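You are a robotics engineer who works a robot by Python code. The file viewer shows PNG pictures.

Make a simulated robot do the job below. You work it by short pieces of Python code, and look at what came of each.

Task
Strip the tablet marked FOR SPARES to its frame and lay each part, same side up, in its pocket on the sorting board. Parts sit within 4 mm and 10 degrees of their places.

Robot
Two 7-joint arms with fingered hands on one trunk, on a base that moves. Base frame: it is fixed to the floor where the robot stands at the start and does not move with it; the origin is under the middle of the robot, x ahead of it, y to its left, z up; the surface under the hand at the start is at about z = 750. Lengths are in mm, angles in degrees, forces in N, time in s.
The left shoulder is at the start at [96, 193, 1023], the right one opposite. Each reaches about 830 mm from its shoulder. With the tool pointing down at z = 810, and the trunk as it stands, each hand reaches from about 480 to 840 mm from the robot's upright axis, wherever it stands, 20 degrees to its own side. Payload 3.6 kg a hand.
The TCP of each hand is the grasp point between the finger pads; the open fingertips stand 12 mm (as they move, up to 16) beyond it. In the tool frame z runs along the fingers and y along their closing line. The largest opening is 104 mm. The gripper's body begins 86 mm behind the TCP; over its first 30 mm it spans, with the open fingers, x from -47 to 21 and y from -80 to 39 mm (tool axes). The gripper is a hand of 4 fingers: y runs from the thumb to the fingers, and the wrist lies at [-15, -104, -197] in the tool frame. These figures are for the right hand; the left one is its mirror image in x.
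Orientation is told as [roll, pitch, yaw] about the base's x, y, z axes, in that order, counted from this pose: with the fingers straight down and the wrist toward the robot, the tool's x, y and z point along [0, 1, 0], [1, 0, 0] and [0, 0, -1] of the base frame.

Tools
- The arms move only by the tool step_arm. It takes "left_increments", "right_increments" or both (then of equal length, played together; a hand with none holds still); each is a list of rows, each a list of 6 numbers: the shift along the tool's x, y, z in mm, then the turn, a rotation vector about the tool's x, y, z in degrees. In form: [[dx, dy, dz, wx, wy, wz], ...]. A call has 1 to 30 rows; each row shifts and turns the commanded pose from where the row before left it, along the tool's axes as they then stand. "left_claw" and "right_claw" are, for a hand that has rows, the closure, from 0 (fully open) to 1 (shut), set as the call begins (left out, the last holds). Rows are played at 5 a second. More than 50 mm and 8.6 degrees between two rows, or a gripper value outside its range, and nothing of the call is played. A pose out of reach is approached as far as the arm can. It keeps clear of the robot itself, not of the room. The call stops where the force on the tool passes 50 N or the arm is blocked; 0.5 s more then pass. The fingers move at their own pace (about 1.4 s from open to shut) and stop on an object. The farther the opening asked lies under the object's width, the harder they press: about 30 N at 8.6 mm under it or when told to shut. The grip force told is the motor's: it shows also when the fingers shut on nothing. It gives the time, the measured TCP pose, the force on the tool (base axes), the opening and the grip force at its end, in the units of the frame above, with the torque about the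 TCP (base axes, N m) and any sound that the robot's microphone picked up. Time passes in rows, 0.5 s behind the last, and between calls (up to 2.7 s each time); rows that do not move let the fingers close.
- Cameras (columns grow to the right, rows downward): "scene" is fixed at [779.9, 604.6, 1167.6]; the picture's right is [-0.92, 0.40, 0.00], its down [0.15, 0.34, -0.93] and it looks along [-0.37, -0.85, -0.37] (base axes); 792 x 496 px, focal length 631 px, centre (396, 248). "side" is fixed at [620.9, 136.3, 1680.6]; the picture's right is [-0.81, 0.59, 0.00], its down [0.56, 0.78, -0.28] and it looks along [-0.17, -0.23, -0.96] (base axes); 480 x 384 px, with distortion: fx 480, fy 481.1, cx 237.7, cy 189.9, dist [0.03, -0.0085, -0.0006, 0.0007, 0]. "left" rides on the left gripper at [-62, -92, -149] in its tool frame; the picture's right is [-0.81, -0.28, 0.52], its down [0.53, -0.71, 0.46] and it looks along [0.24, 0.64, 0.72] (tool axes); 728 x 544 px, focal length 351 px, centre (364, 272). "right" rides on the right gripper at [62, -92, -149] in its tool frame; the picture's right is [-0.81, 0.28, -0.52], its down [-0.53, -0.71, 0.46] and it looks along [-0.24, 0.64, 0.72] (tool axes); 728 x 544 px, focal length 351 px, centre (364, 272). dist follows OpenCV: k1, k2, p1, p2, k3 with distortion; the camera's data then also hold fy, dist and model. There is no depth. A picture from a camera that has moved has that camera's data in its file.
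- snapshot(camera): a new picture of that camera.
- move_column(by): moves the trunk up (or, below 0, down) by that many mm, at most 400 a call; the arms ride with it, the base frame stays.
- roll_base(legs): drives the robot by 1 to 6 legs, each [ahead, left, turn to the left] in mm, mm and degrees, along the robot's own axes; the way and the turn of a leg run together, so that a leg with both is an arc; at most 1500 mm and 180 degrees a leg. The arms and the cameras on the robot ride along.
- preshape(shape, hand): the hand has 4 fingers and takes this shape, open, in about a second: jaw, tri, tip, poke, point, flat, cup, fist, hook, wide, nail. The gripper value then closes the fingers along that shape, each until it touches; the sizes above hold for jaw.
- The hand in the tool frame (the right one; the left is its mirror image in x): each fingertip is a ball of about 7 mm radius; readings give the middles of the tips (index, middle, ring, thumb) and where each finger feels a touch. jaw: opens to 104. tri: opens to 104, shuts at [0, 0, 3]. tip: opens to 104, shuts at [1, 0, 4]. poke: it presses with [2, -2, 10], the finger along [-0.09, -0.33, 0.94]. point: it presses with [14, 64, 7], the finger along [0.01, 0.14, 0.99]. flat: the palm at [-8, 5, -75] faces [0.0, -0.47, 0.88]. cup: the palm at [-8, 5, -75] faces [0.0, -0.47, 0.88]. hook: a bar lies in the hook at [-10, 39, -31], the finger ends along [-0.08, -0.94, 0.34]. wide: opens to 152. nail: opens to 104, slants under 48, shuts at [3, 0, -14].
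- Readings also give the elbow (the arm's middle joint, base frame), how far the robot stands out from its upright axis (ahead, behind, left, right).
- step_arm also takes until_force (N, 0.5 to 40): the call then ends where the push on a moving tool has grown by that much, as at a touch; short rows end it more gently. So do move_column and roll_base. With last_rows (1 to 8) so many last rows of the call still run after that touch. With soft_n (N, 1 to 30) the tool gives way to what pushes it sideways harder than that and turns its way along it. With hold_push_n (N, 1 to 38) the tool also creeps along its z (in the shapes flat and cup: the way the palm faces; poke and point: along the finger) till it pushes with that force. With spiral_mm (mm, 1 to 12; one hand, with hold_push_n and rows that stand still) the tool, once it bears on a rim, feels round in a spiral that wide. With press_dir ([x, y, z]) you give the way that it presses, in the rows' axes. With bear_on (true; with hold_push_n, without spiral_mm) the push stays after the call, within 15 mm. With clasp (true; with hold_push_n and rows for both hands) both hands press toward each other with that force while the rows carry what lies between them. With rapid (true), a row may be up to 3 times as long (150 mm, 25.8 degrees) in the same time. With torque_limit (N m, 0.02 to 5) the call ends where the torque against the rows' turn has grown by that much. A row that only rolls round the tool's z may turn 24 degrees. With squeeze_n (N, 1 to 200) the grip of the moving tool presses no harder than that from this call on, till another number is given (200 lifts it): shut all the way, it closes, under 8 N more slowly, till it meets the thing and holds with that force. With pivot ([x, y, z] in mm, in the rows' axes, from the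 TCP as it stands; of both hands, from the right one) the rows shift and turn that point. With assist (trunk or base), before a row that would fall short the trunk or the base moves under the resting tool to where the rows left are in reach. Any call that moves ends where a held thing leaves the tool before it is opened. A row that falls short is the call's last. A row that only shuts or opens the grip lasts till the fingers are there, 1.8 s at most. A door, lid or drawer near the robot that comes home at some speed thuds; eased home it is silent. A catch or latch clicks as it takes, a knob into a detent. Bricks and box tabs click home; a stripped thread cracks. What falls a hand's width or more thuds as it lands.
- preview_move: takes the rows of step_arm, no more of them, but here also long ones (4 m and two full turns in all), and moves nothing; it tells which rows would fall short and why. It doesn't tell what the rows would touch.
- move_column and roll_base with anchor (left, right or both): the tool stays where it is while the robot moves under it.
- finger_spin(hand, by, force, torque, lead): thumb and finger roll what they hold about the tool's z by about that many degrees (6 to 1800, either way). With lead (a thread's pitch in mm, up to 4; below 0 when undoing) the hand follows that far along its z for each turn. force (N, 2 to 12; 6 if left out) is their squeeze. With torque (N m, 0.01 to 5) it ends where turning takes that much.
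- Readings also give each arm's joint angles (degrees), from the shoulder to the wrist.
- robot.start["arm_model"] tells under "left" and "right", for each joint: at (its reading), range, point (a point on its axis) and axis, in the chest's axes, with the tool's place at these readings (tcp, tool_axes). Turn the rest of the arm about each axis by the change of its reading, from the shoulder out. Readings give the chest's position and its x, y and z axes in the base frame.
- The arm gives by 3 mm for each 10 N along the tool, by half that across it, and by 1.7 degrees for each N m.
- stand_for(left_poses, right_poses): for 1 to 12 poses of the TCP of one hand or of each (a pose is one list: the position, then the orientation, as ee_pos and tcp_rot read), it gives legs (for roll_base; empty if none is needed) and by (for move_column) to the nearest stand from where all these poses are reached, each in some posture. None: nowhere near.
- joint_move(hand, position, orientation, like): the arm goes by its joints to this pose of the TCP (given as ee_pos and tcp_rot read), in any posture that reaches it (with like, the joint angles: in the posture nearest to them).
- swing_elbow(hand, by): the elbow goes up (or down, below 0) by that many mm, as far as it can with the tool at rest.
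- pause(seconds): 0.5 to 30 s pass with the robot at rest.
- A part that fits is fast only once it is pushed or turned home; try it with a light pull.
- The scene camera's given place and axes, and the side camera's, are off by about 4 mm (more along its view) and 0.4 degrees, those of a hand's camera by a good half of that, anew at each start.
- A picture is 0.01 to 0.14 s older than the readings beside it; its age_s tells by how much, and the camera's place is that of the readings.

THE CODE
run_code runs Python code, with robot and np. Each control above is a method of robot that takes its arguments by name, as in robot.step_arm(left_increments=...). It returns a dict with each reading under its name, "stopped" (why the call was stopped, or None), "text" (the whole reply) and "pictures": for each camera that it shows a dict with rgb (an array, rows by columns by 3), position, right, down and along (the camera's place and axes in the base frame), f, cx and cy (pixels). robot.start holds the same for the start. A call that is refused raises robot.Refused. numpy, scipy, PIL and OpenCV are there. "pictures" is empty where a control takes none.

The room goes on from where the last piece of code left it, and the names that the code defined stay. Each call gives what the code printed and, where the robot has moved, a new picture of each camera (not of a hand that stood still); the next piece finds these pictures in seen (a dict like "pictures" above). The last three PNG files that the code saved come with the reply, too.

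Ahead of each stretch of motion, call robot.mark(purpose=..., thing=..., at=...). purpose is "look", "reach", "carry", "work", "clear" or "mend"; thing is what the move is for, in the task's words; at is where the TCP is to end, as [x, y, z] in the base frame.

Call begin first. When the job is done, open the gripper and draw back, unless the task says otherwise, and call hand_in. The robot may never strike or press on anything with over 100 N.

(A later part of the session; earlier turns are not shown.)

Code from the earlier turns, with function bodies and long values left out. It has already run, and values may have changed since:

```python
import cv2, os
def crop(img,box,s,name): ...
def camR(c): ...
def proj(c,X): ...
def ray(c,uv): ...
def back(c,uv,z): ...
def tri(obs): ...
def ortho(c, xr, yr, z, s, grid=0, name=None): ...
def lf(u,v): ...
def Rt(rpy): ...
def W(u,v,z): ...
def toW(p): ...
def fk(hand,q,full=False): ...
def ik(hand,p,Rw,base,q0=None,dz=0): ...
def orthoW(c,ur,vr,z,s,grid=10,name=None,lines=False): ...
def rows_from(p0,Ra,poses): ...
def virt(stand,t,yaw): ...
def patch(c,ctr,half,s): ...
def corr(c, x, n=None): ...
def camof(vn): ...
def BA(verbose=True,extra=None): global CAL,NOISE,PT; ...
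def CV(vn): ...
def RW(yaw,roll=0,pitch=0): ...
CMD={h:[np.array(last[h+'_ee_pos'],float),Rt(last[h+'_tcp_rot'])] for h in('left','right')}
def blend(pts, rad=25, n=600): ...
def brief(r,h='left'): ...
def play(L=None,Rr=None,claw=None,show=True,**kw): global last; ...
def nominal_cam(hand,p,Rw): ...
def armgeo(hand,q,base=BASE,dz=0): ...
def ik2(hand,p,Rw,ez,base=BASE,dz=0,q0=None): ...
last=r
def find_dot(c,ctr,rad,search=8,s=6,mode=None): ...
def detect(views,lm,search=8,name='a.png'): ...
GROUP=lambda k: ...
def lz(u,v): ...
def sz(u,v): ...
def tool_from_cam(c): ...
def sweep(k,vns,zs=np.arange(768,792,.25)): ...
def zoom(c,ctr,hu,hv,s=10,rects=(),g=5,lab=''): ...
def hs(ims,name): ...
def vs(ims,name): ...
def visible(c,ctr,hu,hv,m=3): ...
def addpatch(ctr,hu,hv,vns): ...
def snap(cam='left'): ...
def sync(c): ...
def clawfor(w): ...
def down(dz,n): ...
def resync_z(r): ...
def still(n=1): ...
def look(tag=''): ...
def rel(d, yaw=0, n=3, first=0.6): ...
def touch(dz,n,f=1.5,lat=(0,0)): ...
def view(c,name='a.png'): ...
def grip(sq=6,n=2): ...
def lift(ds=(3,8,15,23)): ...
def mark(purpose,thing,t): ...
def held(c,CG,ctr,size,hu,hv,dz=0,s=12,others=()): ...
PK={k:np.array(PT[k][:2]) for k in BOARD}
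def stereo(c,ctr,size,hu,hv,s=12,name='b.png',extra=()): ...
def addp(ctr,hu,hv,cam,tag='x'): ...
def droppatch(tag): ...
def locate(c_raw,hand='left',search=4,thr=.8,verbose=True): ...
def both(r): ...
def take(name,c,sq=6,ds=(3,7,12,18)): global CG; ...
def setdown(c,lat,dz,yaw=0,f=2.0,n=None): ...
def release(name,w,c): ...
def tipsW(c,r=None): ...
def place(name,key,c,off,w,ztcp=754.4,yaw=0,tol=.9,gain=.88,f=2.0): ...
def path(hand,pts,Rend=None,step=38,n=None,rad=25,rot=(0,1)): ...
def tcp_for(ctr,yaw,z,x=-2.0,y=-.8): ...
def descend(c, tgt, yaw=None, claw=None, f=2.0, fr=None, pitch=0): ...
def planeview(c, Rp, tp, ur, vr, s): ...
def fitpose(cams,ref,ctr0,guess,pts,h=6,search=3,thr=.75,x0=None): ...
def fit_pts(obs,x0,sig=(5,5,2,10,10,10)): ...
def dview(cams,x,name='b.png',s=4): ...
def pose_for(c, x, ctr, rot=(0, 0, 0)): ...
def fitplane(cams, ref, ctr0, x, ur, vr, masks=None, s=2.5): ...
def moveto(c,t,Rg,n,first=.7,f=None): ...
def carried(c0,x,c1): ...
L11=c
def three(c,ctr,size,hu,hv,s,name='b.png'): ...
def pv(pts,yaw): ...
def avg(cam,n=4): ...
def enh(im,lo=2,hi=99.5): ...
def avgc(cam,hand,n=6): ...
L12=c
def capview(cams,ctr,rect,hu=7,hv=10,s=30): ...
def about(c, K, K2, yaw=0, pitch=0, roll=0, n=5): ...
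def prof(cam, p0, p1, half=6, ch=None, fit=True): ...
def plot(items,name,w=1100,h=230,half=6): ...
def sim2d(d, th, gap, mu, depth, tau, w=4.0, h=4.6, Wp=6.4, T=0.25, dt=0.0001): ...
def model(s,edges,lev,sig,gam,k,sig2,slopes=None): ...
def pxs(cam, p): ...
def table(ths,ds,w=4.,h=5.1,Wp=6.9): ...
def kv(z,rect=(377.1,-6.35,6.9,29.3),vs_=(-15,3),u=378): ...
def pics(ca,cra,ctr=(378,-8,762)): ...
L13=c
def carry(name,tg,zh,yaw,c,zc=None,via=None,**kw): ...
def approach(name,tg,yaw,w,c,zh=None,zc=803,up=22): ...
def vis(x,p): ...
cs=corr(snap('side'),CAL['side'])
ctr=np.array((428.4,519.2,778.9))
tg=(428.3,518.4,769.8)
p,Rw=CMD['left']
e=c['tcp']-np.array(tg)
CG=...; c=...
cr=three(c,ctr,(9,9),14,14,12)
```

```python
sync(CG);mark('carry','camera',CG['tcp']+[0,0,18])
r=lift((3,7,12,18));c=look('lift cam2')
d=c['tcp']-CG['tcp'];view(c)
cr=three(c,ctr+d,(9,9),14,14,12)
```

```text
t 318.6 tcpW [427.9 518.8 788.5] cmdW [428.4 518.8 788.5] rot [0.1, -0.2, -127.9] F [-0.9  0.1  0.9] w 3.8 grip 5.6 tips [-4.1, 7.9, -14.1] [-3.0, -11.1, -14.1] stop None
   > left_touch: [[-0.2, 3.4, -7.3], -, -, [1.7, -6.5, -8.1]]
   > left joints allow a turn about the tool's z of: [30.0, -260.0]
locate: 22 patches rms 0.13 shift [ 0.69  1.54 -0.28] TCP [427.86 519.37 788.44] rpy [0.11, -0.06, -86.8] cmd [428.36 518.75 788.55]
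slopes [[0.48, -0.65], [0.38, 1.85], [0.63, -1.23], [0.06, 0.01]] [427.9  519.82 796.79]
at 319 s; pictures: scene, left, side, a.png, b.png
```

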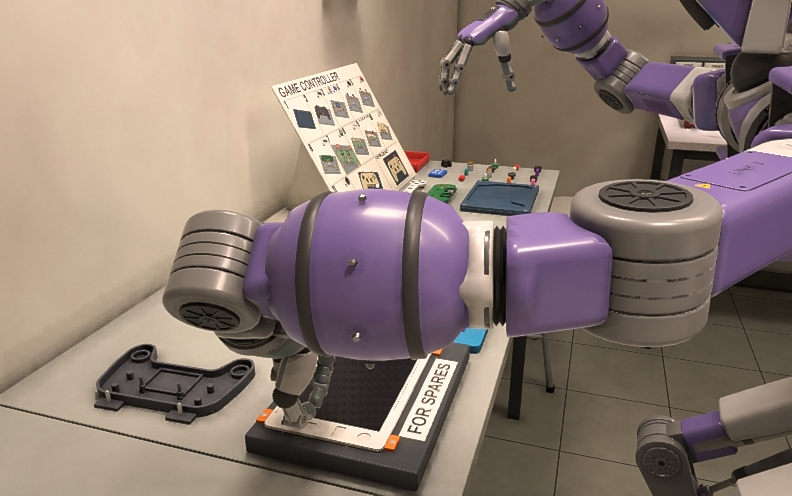

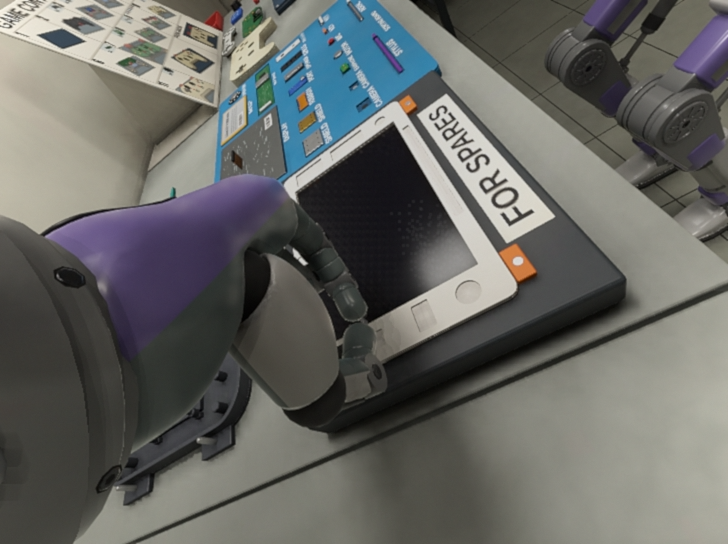

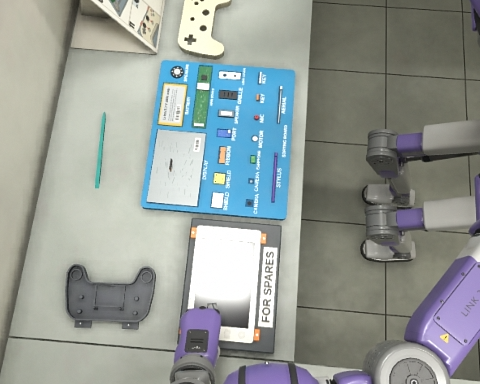

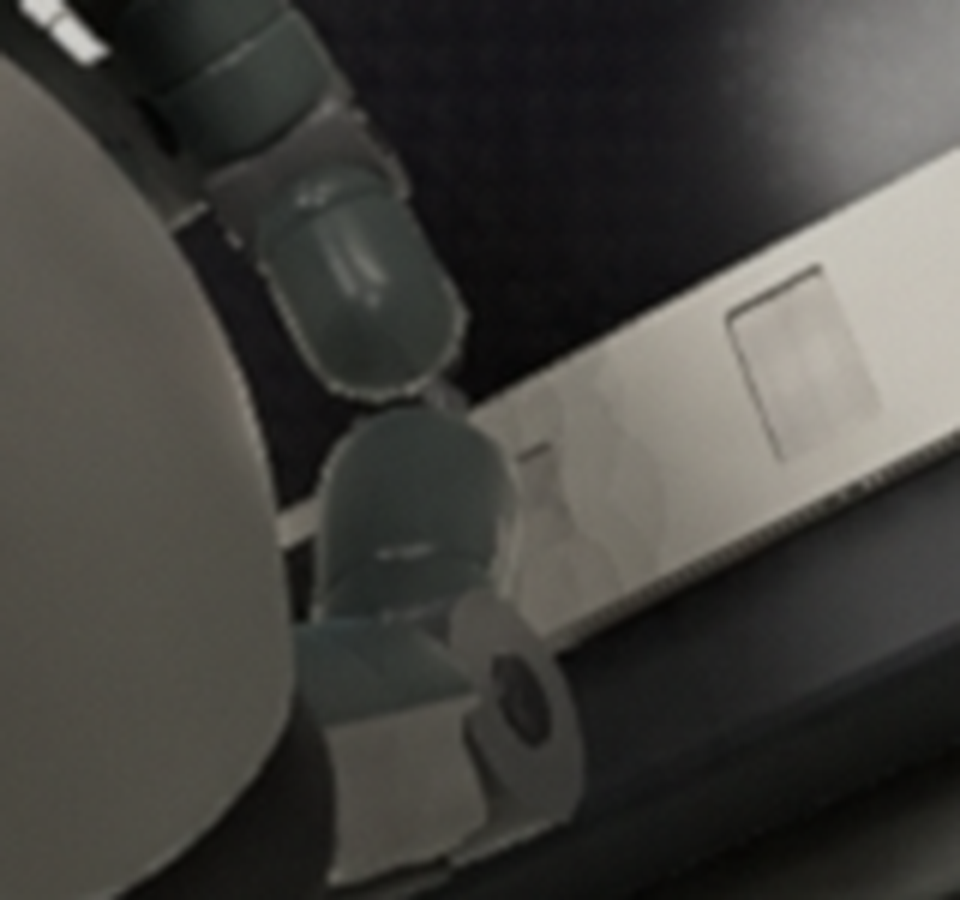

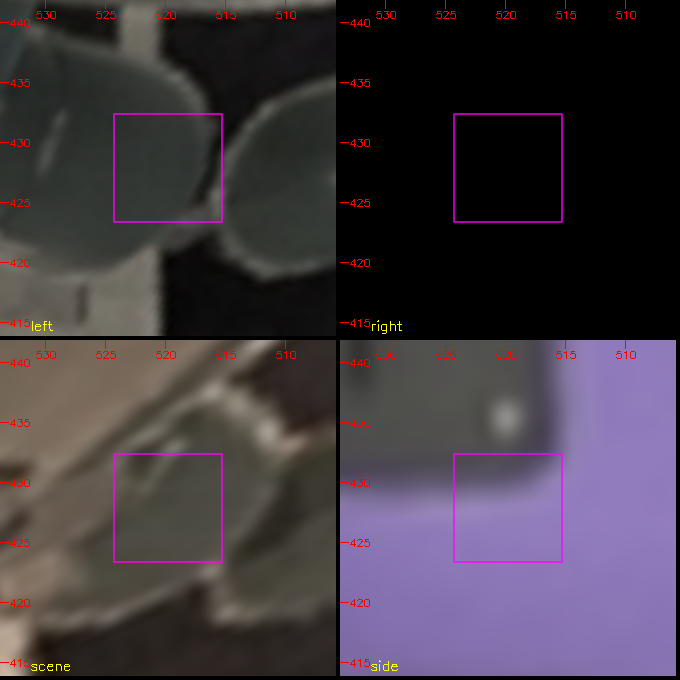

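```python
off=np.array([0.0,1.2,8.4])
c=carry('camera',PK['cam2']-off[:2]+[-.5,0],761,-87,c)
cr=three(c,c['tcp']+off,(9,9),14,14,12);view(c)
```

```text
t 321.6 tcpW [375.6 221.5 760.9] cmdW [376.5 222.3 761. ] rot [0.1, -0.2, -127.9] F [ 0.1 -0.   0.2] w 3.8 grip 6.3 tips [-4.1, 7.9, -14.1] [-3.0, -11.1, -14.1] stop None
   > left_touch: [[0.1, 3.0, -8.7], -, -, [0.7, -5.8, -7.4]]
   > left joints allow a turn about the tool's z of: [150.0, -180.0]
locate: 20 patches rms 0.11 shift [ 0.29  0.08 -0.47] TCP [376.83 221.46 759.78] rpy [0.07, -0.1, -86.83] cmd [376.48 222.25 761.  ]
slopes [[0.48, -0.65], [0.22, 0.97], [0.46, -1.88], [-0.0, -0.32]] [376.83 222.66 768.18]
at 322 s; pictures: scene, left, side, b.png, a.png
```

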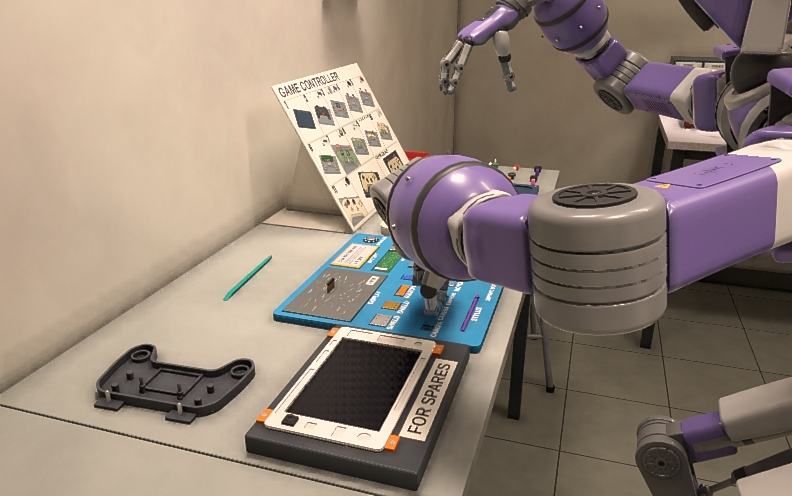

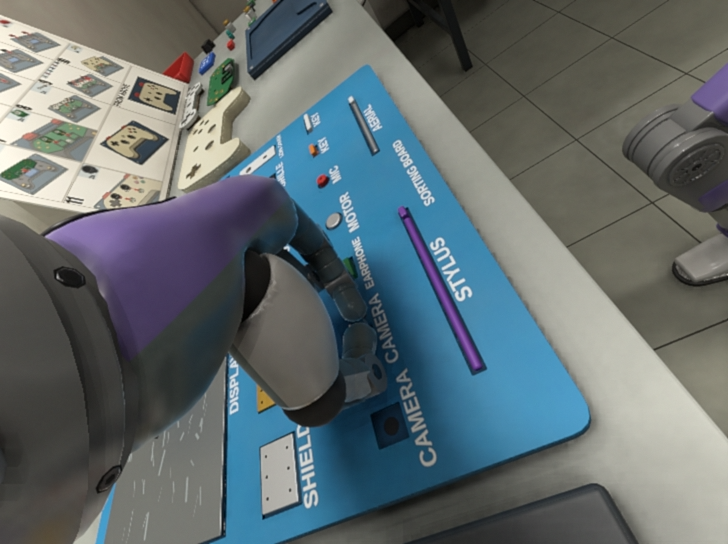

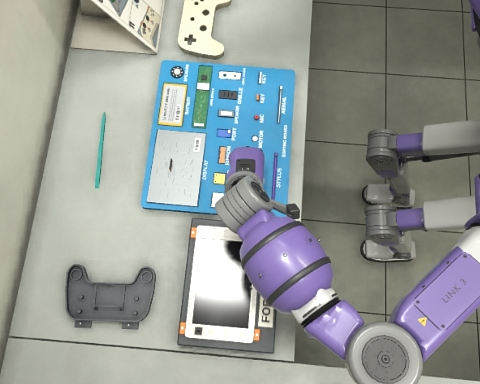

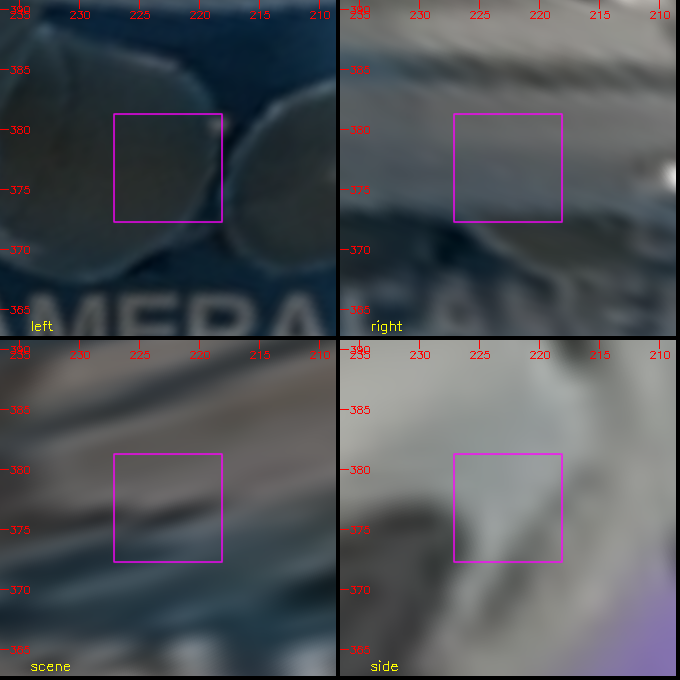

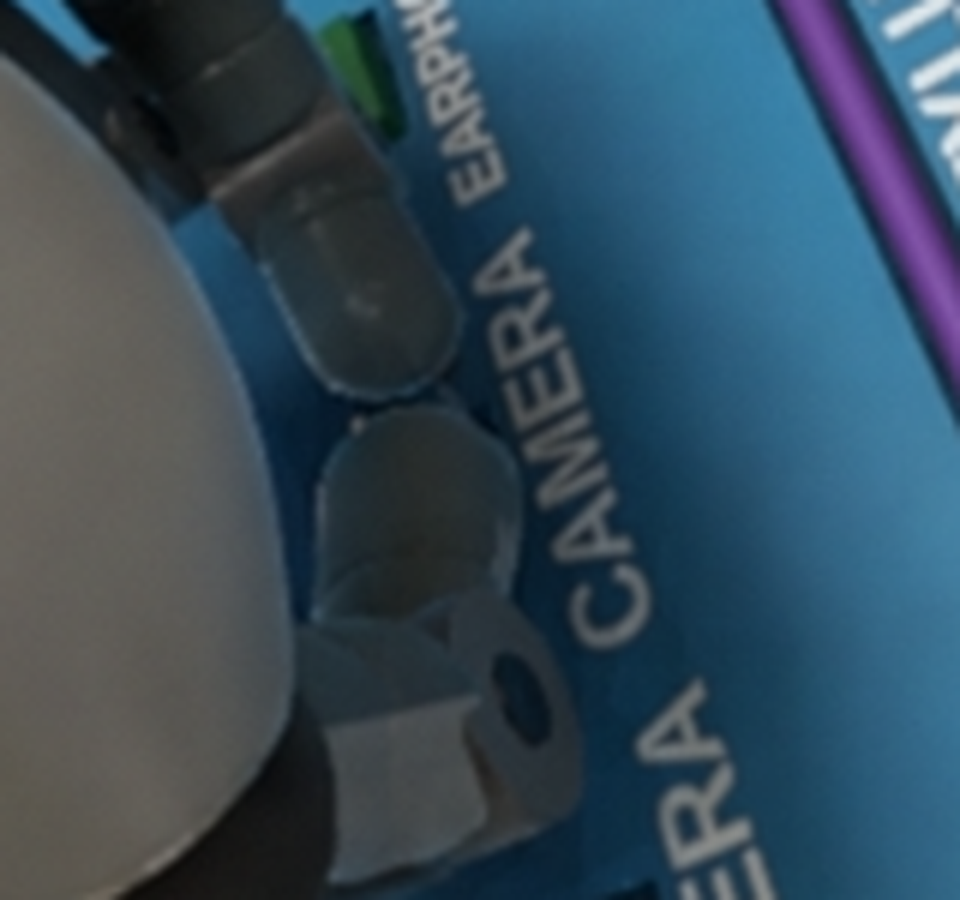

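```python
off=np.array([-.2,1.1,8.4])
c=place('camera','cam2',c,off,10.5,754.6,0,.8,1.0)
cr=three(c,(*PK['cam2'],762.7),(9,9),14,14,12);view(c)
```

```text
t 323.5 tcpW [377.3 223.3 755.7] cmdW [376.8 223.1 755.4] rot [0.1, -0.2, -127.9] F [-0.6 -0.1  2.1] w 3.8 grip 6.0 tips [-4.1, 7.9, -14.1] [-3.0, -11.1, -14.1] stop None
   > left_touch: [[-0.8, 4.4, -6.2], -, -, [1.5, -5.6, -8.7]]
   > left joints allow a turn about the tool's z of: [150.0, -180.0]
locate: 19 patches rms 0.11 shift [ 0.67  1.34 -1.01] TCP [377.47 222.71 754.82] rpy [0.07, -0.09, -86.79] cmd [376.83 223.14 755.42]
err [0.29 0.36]
t 324.5 tcpW [377.3 223.4 755.4] cmdW [376.8 223.1 755.4] rot [0.1, -0.2, -127.9] F [-0.3  0.3  1.1] w 9.7 grip 0.1 tips [-4.1, 12.1, -13.7] [-2.7, -12.8, -15.1] stop None
   > left_mean force: [0.09, 0.36, 0.72]
   > left_touch: [[-7.1, 15.7, -6.1], -, -, -]
   > left joints allow a turn about the tool's z of: [150.0, -180.0]
locate: 19 patches rms 0.11 shift [ 0.61  1.33 -1.02] TCP [377.46 222.82 754.56] rpy [0.06, -0.07, -86.79] cmd [376.83 223.14 755.42]
slopes [[0.48, -0.65], [0.22, 0.95], [0.45, -1.85], [-0.0, -0.31]] [376.98 223.45 762.7 ]
at 325 s; pictures: scene, left, side, b.png, a.png
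```

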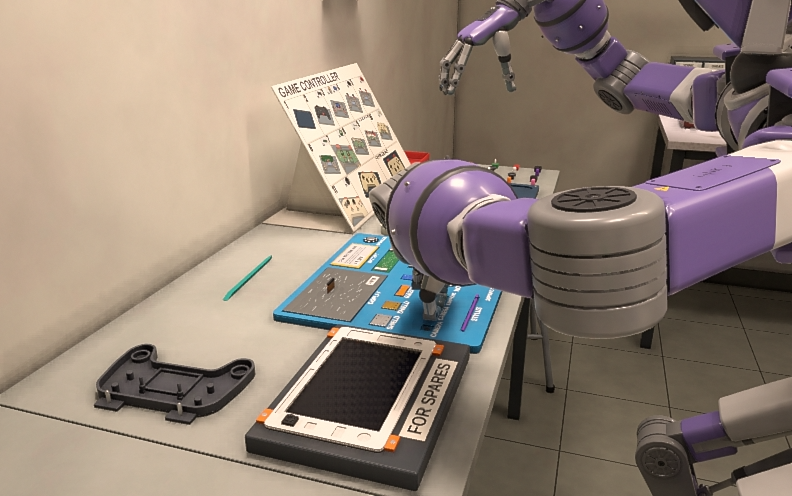

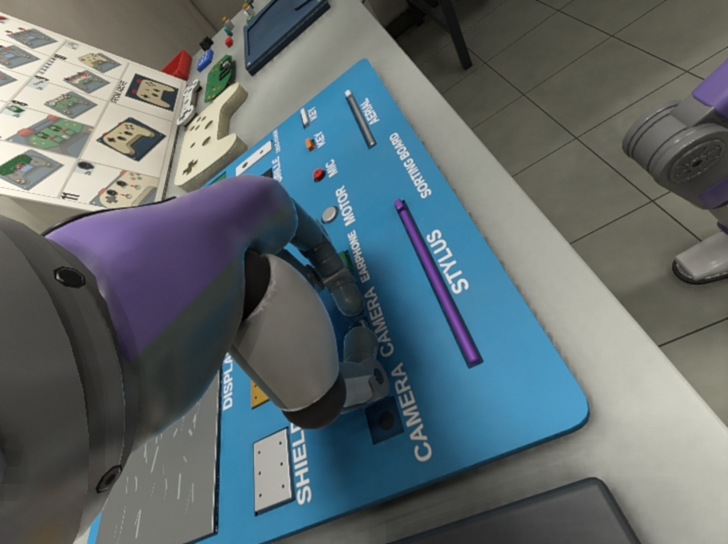

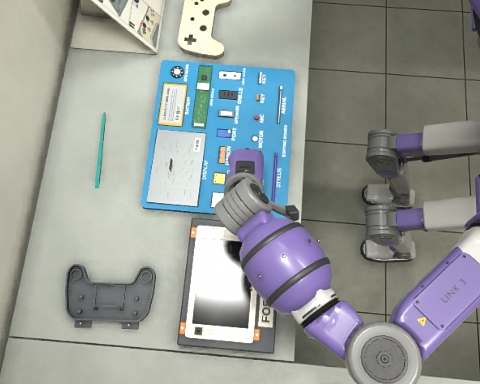

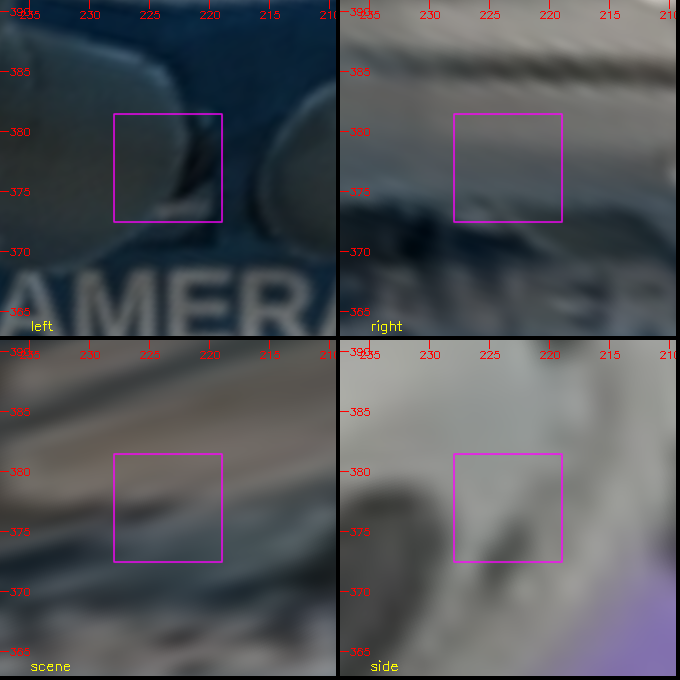

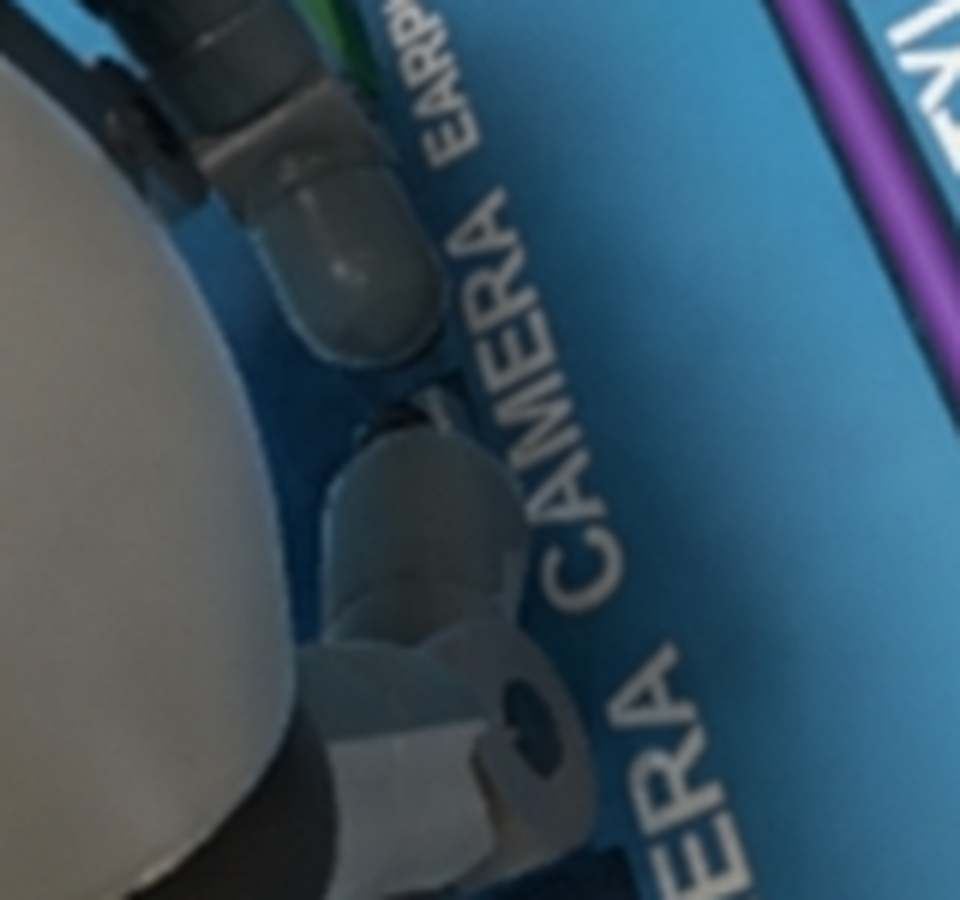

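```python
droppatch('camdot')
ctr=np.array((450.2,519.2,778.9));tg=(450.2,519.0,769.8)
sync(c)
print(robot.preview_move(left_increments=rows_from(*CMD['left'],[(W(378,223,790),RW(-87)),(W(452,520,797),RW(-87)),(W(452,520,768),RW(-87))]))['text'])
c=approach('camera',(tg[0]+1.0,tg[1],tg[2]),-87,13.5,c,zh=776.5,zc=795,up=16)
cr=three(c,ctr,(13,13),14,14,12);print(tipsW(c))
cs=corr(snap('side'),CAL['side'])
hs([zoom(x,(*PK['cam2'],762.7),12,14,12,[(*PK['cam2'],9,9)],lab=n) for x,n in ((cr,'right'),(cs,'side'))],'c.png')
```

```text
every row is in reach
left fingertips at the last pose, as now bent (base frame): [[672.0, 88.0, 782.0], [690.0, 92.0, 827.0], [705.0, 83.0, 834.0], [688.0, 107.0, 784.0]]
t 327.5 tcpW [451.9 517.8 778.7] cmdW [451.2 519.  776.5] rot [0.2, 0.2, -128.3] F [-0.1 -0.1 -0.4] w 14.1 grip 0.0 tips [-3.0, 14.9, -12.7] [-3.1, -14.6, -14.7] stop None
   > left joints allow a turn about the tool's z of: [10.0, -250.0]
[119.0, 53.0, -84.4, 38.9, 123.7, -93.3, -101.3] [190. 522. 996.]
locate: 21 patches rms 0.17 shift [1.01 0.74 0.29] TCP [451.65 517.41 778.01] rpy [-0.03, 0.1, -87.34] cmd [451.2 519.  776.5]
slopes [[0.44, -0.61], [0.42, 1.76], [0.66, -1.17], [0.08, 0.01]] [450.2 519.2 778.9]
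[array([449.4, 502.4, 790.7]), array([447.9, 531.8, 792.7])]
at 328 s; pictures: scene, left, side, b.png, c.png
```

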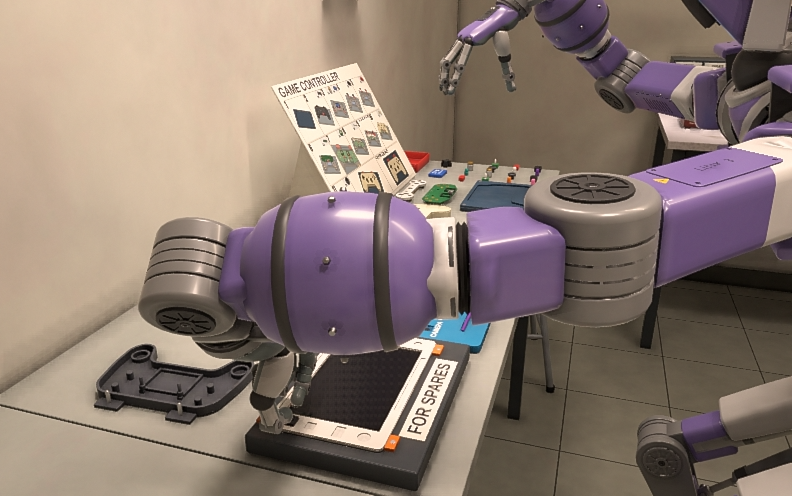

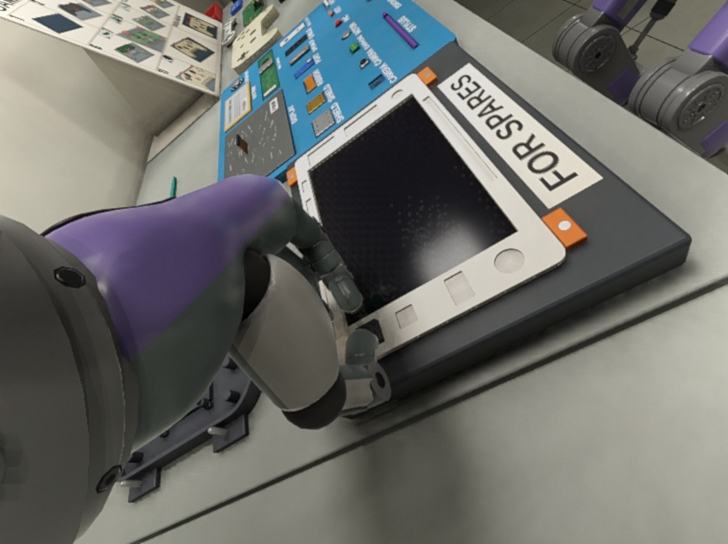

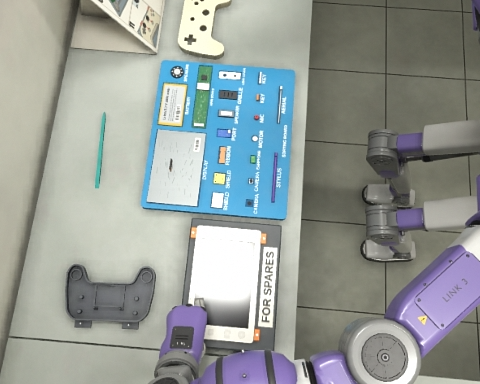

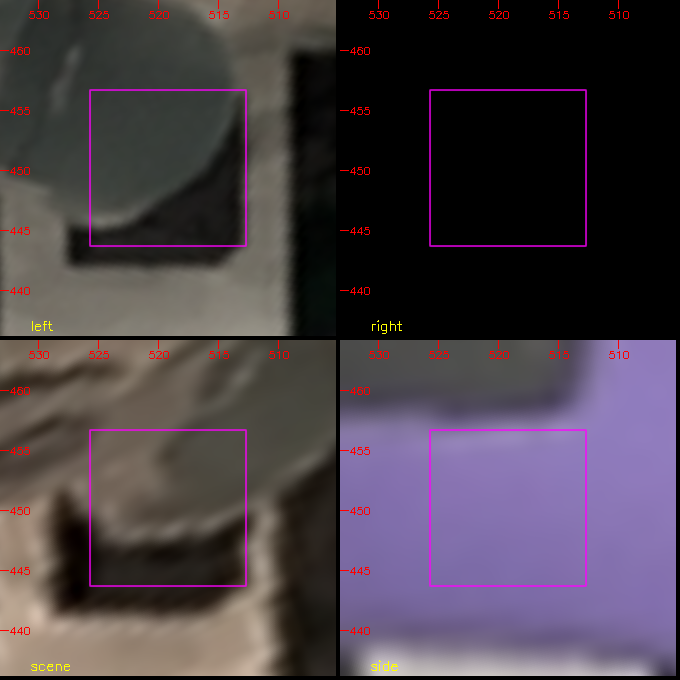

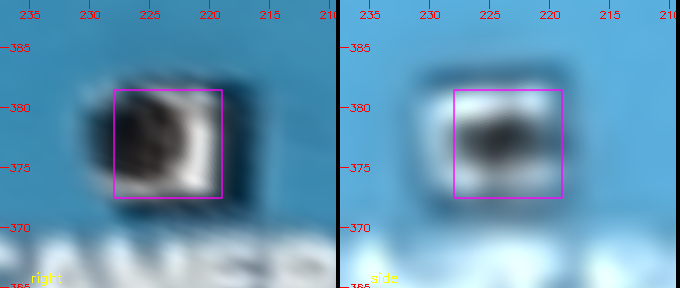

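```python
ctr=np.array((450.0,519.3,778.9));tg=(450.0,519.5,770.0)
r=descend(c,tg,-87,f=2.0,fr=[.2,.45,.75,.92,1]);c=look('down cam1')
e=c['tcp']-np.array(tg);print(e)
cr=three(c,ctr,(13,13),14,14,12)
```

```text
t 328.9 tcpW [450.6 520.2 770.9] cmdW [449.7 520.6 769.4] rot [0.1, 0.2, -127.7] F [ 1.2 -0.4  1.7] w 14.2 grip 0.1 tips [-3.0, 14.9, -12.7] [-3.1, -14.6, -14.7] stop None
   > left_touch: [[-6.8, 11.2, -5.8], -, -, -]
   > left joints allow a turn about the tool's z of: [10.0, -250.0]
locate: 19 patches rms 0.18 shift [1.14 2.21 0.14] TCP [450.38 520.05 770.75] rpy [-0.04, 0.21, -86.89] cmd [449.68 520.61 769.4 ]
[0.38387494 0.55366427 0.75389933]
slopes [[0.47, -0.65], [0.42, 1.76], [0.66, -1.17], [0.08, 0.01]] [450.  519.3 778.9]
at 329 s; pictures: scene, left, side, b.png
```

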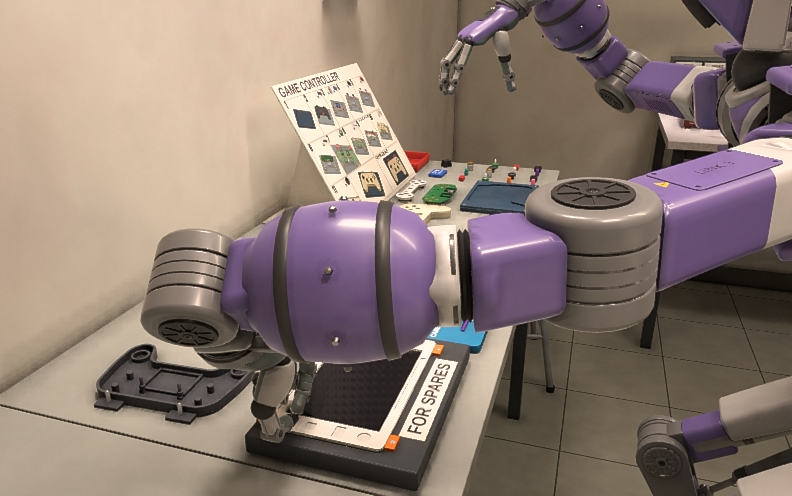

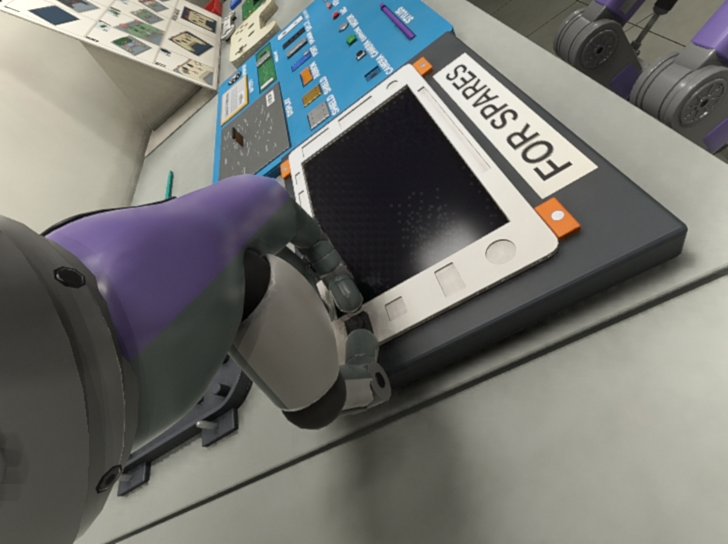

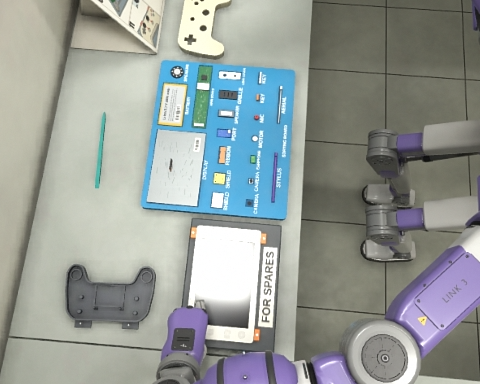

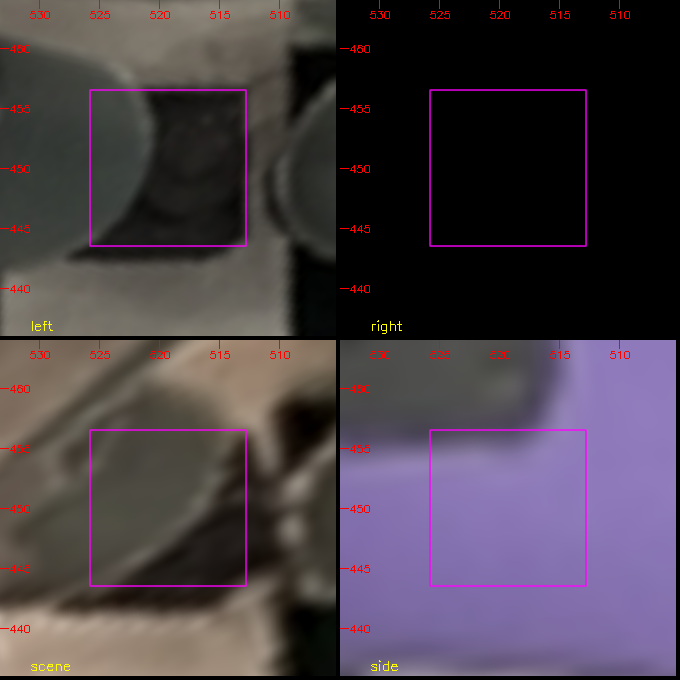

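```python
mark('work','camera',c['tcp']);p,Rw=CMD['left']
r=play([(p+W(0,-.5,-.5),Rw),(p+W(0,-.6,-.6),Rw),(p+W(0,-.6,-.6),Rw)],claw=1.0,squeeze_n=6)
CG=c=look('grip cam1');t=last['left_touch']
ok=t[0] is not None and t[3] is not None and 12<t[0][1]-t[3][1]<15 and 7<last['left_width']<10.5
print(ok)
if ok:
    sync(CG);mark('carry','camera',CG['tcp']+[0,0,18])
    r=lift((3,7,12,18));c=look('lift cam1')
d=c['tcp']-CG['tcp'];view(c)
cr=three(c,ctr+d,(13,13),14,14,12)
```

```text
t 330.4 tcpW [450.4 519.8 772.2] cmdW [449.7 520.  768.8] rot [0.1, 0.2, -127.7] F [ 0.1 -2.3  0.7] w 8.3 grip 6.1 tips [-4.4, 10.3, -12.6] [-2.9, -13.0, -15.8] stop None
   > left_touch: [[-0.7, 6.3, -8.2], -, -, [1.4, -6.6, -8.3]]
   > left joints allow a turn about the tool's z of: [10.0, -250.0]
locate: 18 patches rms 0.1 shift [1.27 1.02 0.66] TCP [451.1  519.78 770.57] rpy [-0.04, 0.22, -86.87] cmd [449.68 520.01 768.8 ]
True
t 331.6 tcpW [450.3 518.2 788.1] cmdW [451.1 519.8 788.6] rot [0.1, 0.2, -127.7] F [ 0.3 -0.4 -0.6] w 8.1 grip 6.1 tips [-4.4, 10.3, -12.6] [-1.4, -13.2, -15.9] stop None
   > left_touch: [[0.5, 5.8, -7.1], -, -, [1.4, -7.2, -8.1]]
   > left joints allow a turn about the tool's z of: [10.0, -250.0]
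locate: 23 patches rms 0.14 shift [ 0.55  0.94 -0.35] TCP [449.78 519.74 787.37] rpy [-0.01, 0.16, -86.81] cmd [451.1  519.78 788.57]
slopes [[0.47, -0.65], [0.43, 1.84], [0.68, -1.22], [0.08, 0.01]] [448.69 519.26 795.71]
at 332 s; pictures: scene, left, side, a.png, b.png
```

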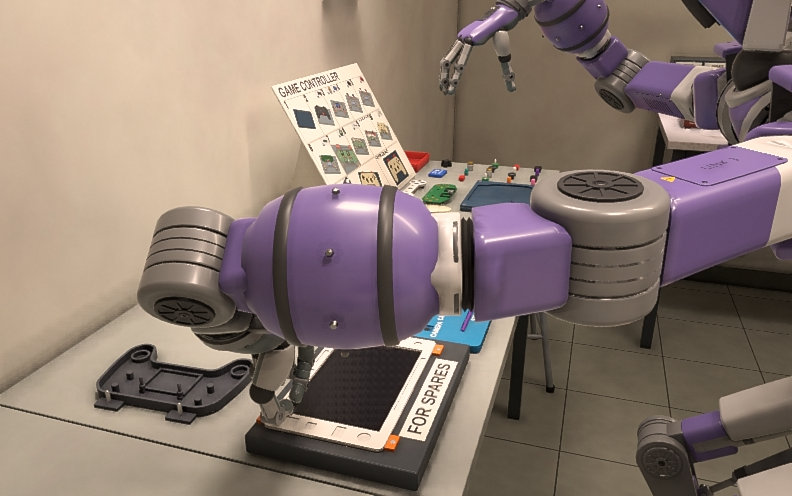

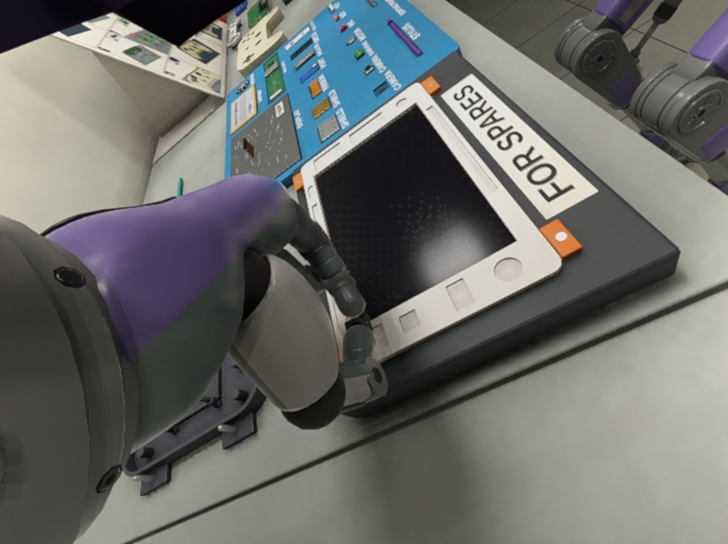

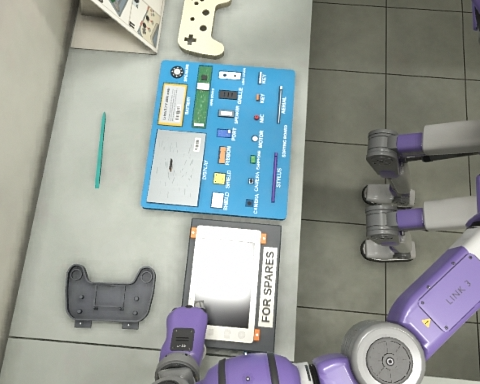

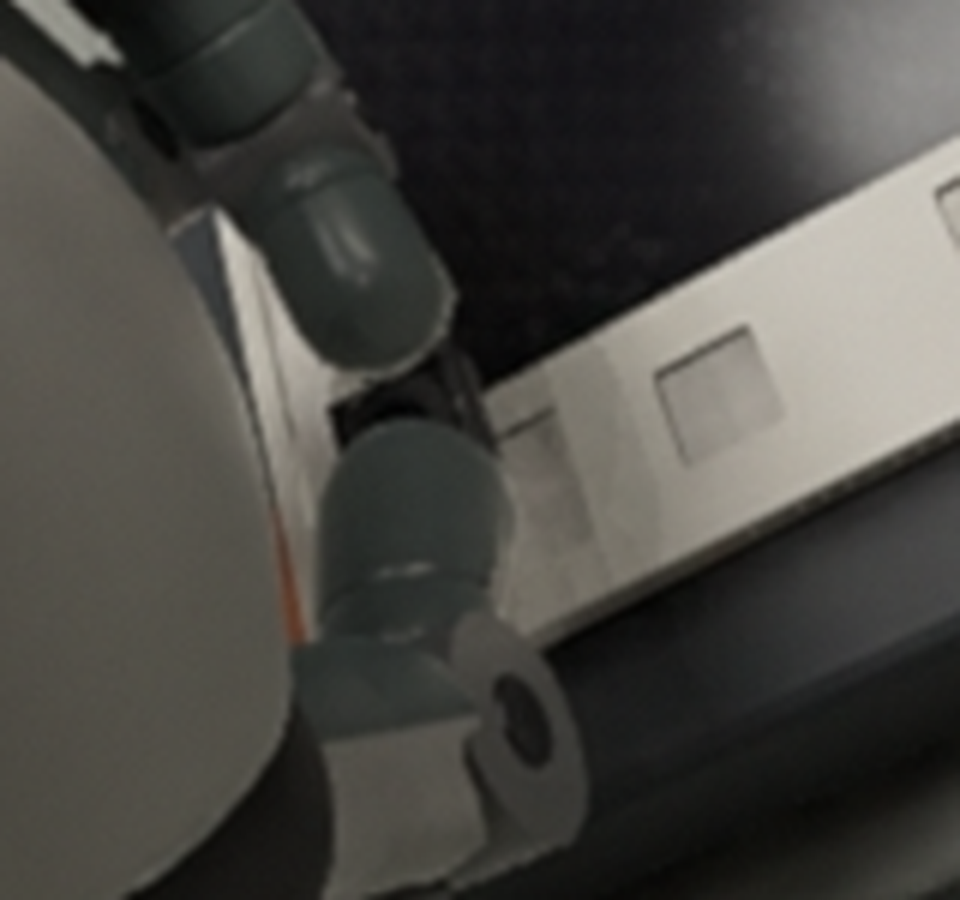

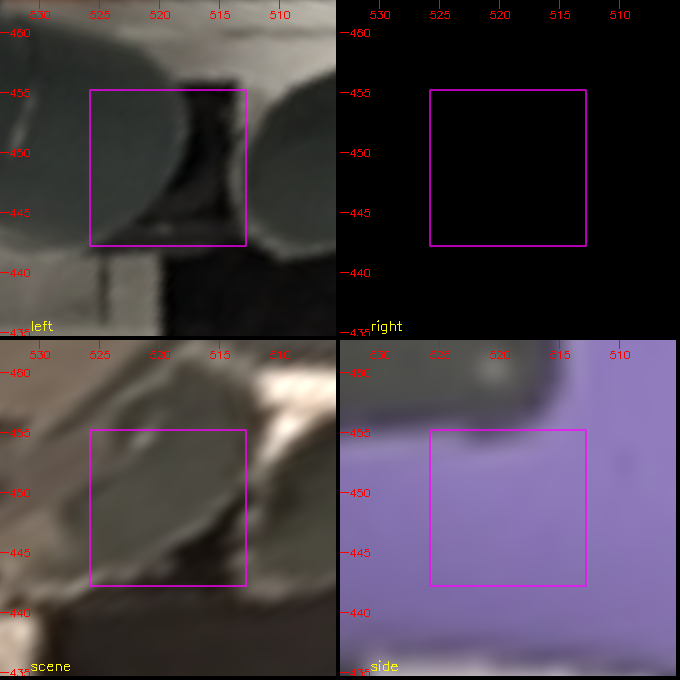

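```python
s=corr(snap('scene'),CAL['scene'])
def proj(x,pb):
    d=np.array(pb)-np.array(x['position']);z=d@np.array(x['along'])
    return x['cx']+x['f']*(d@np.array(x['right']))/z,x['cy']+x['f']*(d@np.array(x['down']))/z
def ray(x,px,py):
    d=np.array(x['along'])+np.array(x['right'])*(px-x['cx'])/x['f']+np.array(x['down'])*(py-x['cy'])/x['f'];return np.array(x['position']),d/np.linalg.norm(d)
o,d_=ray(c,377,378)
k=8;x0,y0=240,360;im=cv2.resize(np.ascontiguousarray(s['rgb'][y0:y0+90,x0:x0+90]),None,fx=k,fy=k,interpolation=cv2.INTER_CUBIC)
for t in range(100,180,10):
    P=o+d_*t;q=proj(s,P);tl=c['R'].T@(P-W(*c['tcp']))
    print(t,tl.round(1),np.round(q,1))
    cv2.circle(im,(int((q[0]-x0+.5)*k),int((q[1]-y0+.5)*k)),3,(255,0,0),-1);cv2.putText(im,str(t),(int((q[0]-x0+.5)*k)+4,int((q[1]-y0+.5)*k)),0,.4,(255,255,0),1)
from PIL import Image
Image.fromarray(im).save('a.png')
cs=corr(snap('side'),CAL['side']);cr=locate(snap('right'),'right',verbose=False)
hs([zoom(x,(377,300,768),25,40,6,[],g=10,lab=n) for x,n in ((cr,'right'),(c,'left'),(cs,'side'))],'b.png')
```

```text
100 [-26.2 -56.1 -65.2] [286.3 392.9]
110 [-22.7 -52.1 -56.8] [284.9 397.9]
120 [-19.1 -48.2 -48.3] [283.6 402.8]
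130 [-15.5 -44.2 -39.9] [282.4 407.5]
140 [-11.9 -40.2 -31.5] [281.2 412.1]
150 [ -8.3 -36.2 -23. ] [280.  416.6]
160 [ -4.7 -32.2 -14.6] [278.8 420.9]
170 [ -1.1 -28.2  -6.2] [277.6 425.2]
Traceback (most recent call last):
  File "code197", line 15, in <module>
    cs=corr(snap('side'),CAL['side']);cr=locate(snap('right'),'right',verbose=False)
                                         ~~~~~~^^^^^^^^^^^^^^^^^^^^^^^^^^^^^^^^^^^^^
  File "code44", line 18, in locate
    if not visible(c,ctr,hu,hv): continue
           ~~~~~~~^^^^^^^^^^^^^
  File "code25", line 10, in visible
    return uv.min()>m and uv[:,0].max()<Ww-m and uv[:,1].max()<Hh-m
           ^^^^^^
AttributeError: 'tuple' object has no attribute 'min'
at 332 s; pictures: a.png
```

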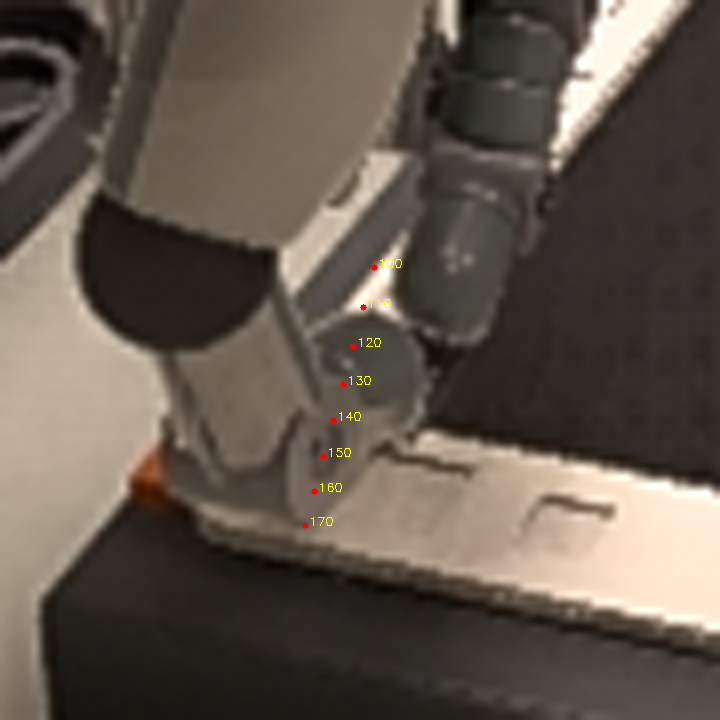

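```python
import linecache,ast,re
names={'proj','ray','vis','P','q','s','k','o','im','tl','x0','y0'}
defs={}
for i in range(0,197):
    src=''.join(linecache.getlines(f'code{i}'))
    if not src: continue
    try: tr=ast.parse(src)
    except Exception: continue
    for n in tr.body:
        if isinstance(n,ast.FunctionDef) and n.name in names: defs.setdefault(n.name,[]).append((i,ast.get_source_segment(src,n)))
for n,v in defs.items():
    for i,sx in v: print(i,sx,'\n')
```

```text
2 def proj(c,X):
    X=np.asarray(X,float)
    q=(X-c['position'])@camR(c).T
    x=q[...,0]/q[...,2]; y=q[...,1]/q[...,2]
    if 'dist' in c:
        k1,k2,p1,p2,k3=c['dist']; r2=x*x+y*y
        d=1+k1*r2+k2*r2*r2+k3*r2**3
        x,y=x*d+2*p1*x*y+p2*(r2+2*x*x), y*d+p1*(r2+2*y*y)+2*p2*x*y
    return np.stack([c['cx']+c['f']*x, c['cy']+c.get('fy',c['f'])*y],-1) 

2 def ray(c,uv):
    x=(uv[0]-c['cx'])/c['f']; y=(uv[1]-c['cy'])/c.get('fy',c['f'])
    if 'dist' in c:
        K=np.eye(3)
        x,y=cv2.undistortPoints(np.array([[[x,y]]]),K,np.array(c['dist']))[0,0]
    d=np.array([x,y,1.])@camR(c); return d/np.linalg.norm(d) 

177 def vis(x,p):
    d=W(*p)-np.array(x['position']);z=d@np.array(x['along'])
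    if z<=0: return None
    px=x['cx']+x['f']*(d@np.array(x['right']))/z;py=x['cy']+x['f']*(d@np.array(x['down']))/z
    h,w=x['rgb'].shape[:2]
    return (round(px),round(py),round(z)) if 0<px<w and 0<py<h else None
at 332 s; pictures: none, as the robot has not moved
```

```python
exec(defs['proj'][-1][1]);exec(defs['ray'][-1][1])
cs=corr(snap('side'),CAL['side']);cr=locate(snap('right'),'right',verbose=False);c=look('recheck')
old=[h for h in (L12,L13)]
for x in (cr,c,cs,L12,L13): print(((np.array((377,310))-toW(x['position'])[:2])/(x['position'][2]-768)).round(2))
vs([hs([zoom(x,(385,305,768),20,35,6,[],g=10,lab=n) for x,n in ((cr,'right'),(c,'left'),(cs,'side'))],None),hs([zoom(x,(405,305,768),20,35,6,[],g=10,lab=n) for x,n in ((L12,'L12'),(L13,'L13'),(L11,'L11'))],None)],'b.png')
```

```text
locate: 23 patches rms 0.14 shift [ 0.55  0.94 -0.35] TCP [449.79 519.74 787.38] rpy [-0.01, 0.16, -86.81] cmd [451.1  519.78 788.57]
[0.22 1.19]
[-0.03 -1.78]
[-0.   -0.22]
[-0.02 -0.09]
[-0.16 -0.9 ]
at 332 s; pictures: b.png
```

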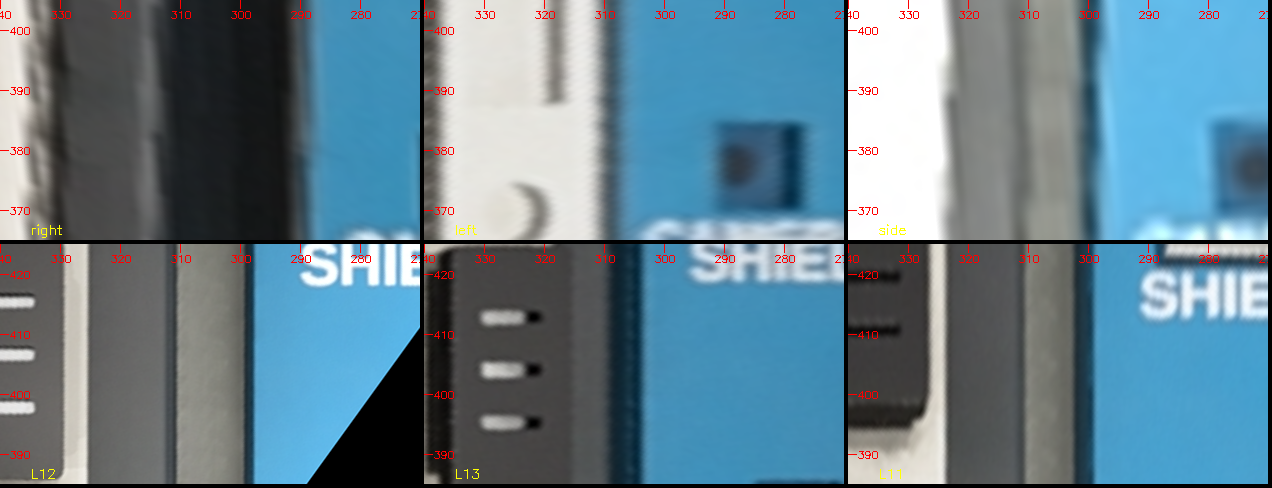

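```python
off=np.array([-.4,.3,8.3])
c=carry('camera',PK['cam1']-off[:2]+[-.3,0],762,-87,c)
cr=three(c,c['tcp']+off,(13,13),14,14,12);view(c)
```

```text
t 334.6 tcpW [377.9 268.6 761.8] cmdW [377.  269.2 762. ] rot [0.2, 0.1, -128.3] F [-0.4 -0.8 -0.2] w 7.5 grip 5.3 tips [-3.1, 9.6, -13.2] [-3.0, -13.3, -15.0] stop None
   > left_touch: [[0.7, 5.3, -7.3], -, -, [1.8, -7.5, -7.1]]
   > left joints allow a turn about the tool's z of: [140.0, -180.0]
locate: 17 patches rms 0.07 shift [ 0.9  0.2 -0.3] TCP [377.3  268.59 762.74] rpy [0.15, 0.01, -87.25] cmd [377.03 269.15 762.  ]
slopes [[0.47, -0.66], [0.22, 1.09], [0.46, -1.78], [-0.0, -0.27]] [376.9  268.89 771.04]
at 335 s; pictures: scene, left, side, b.png, a.png
```

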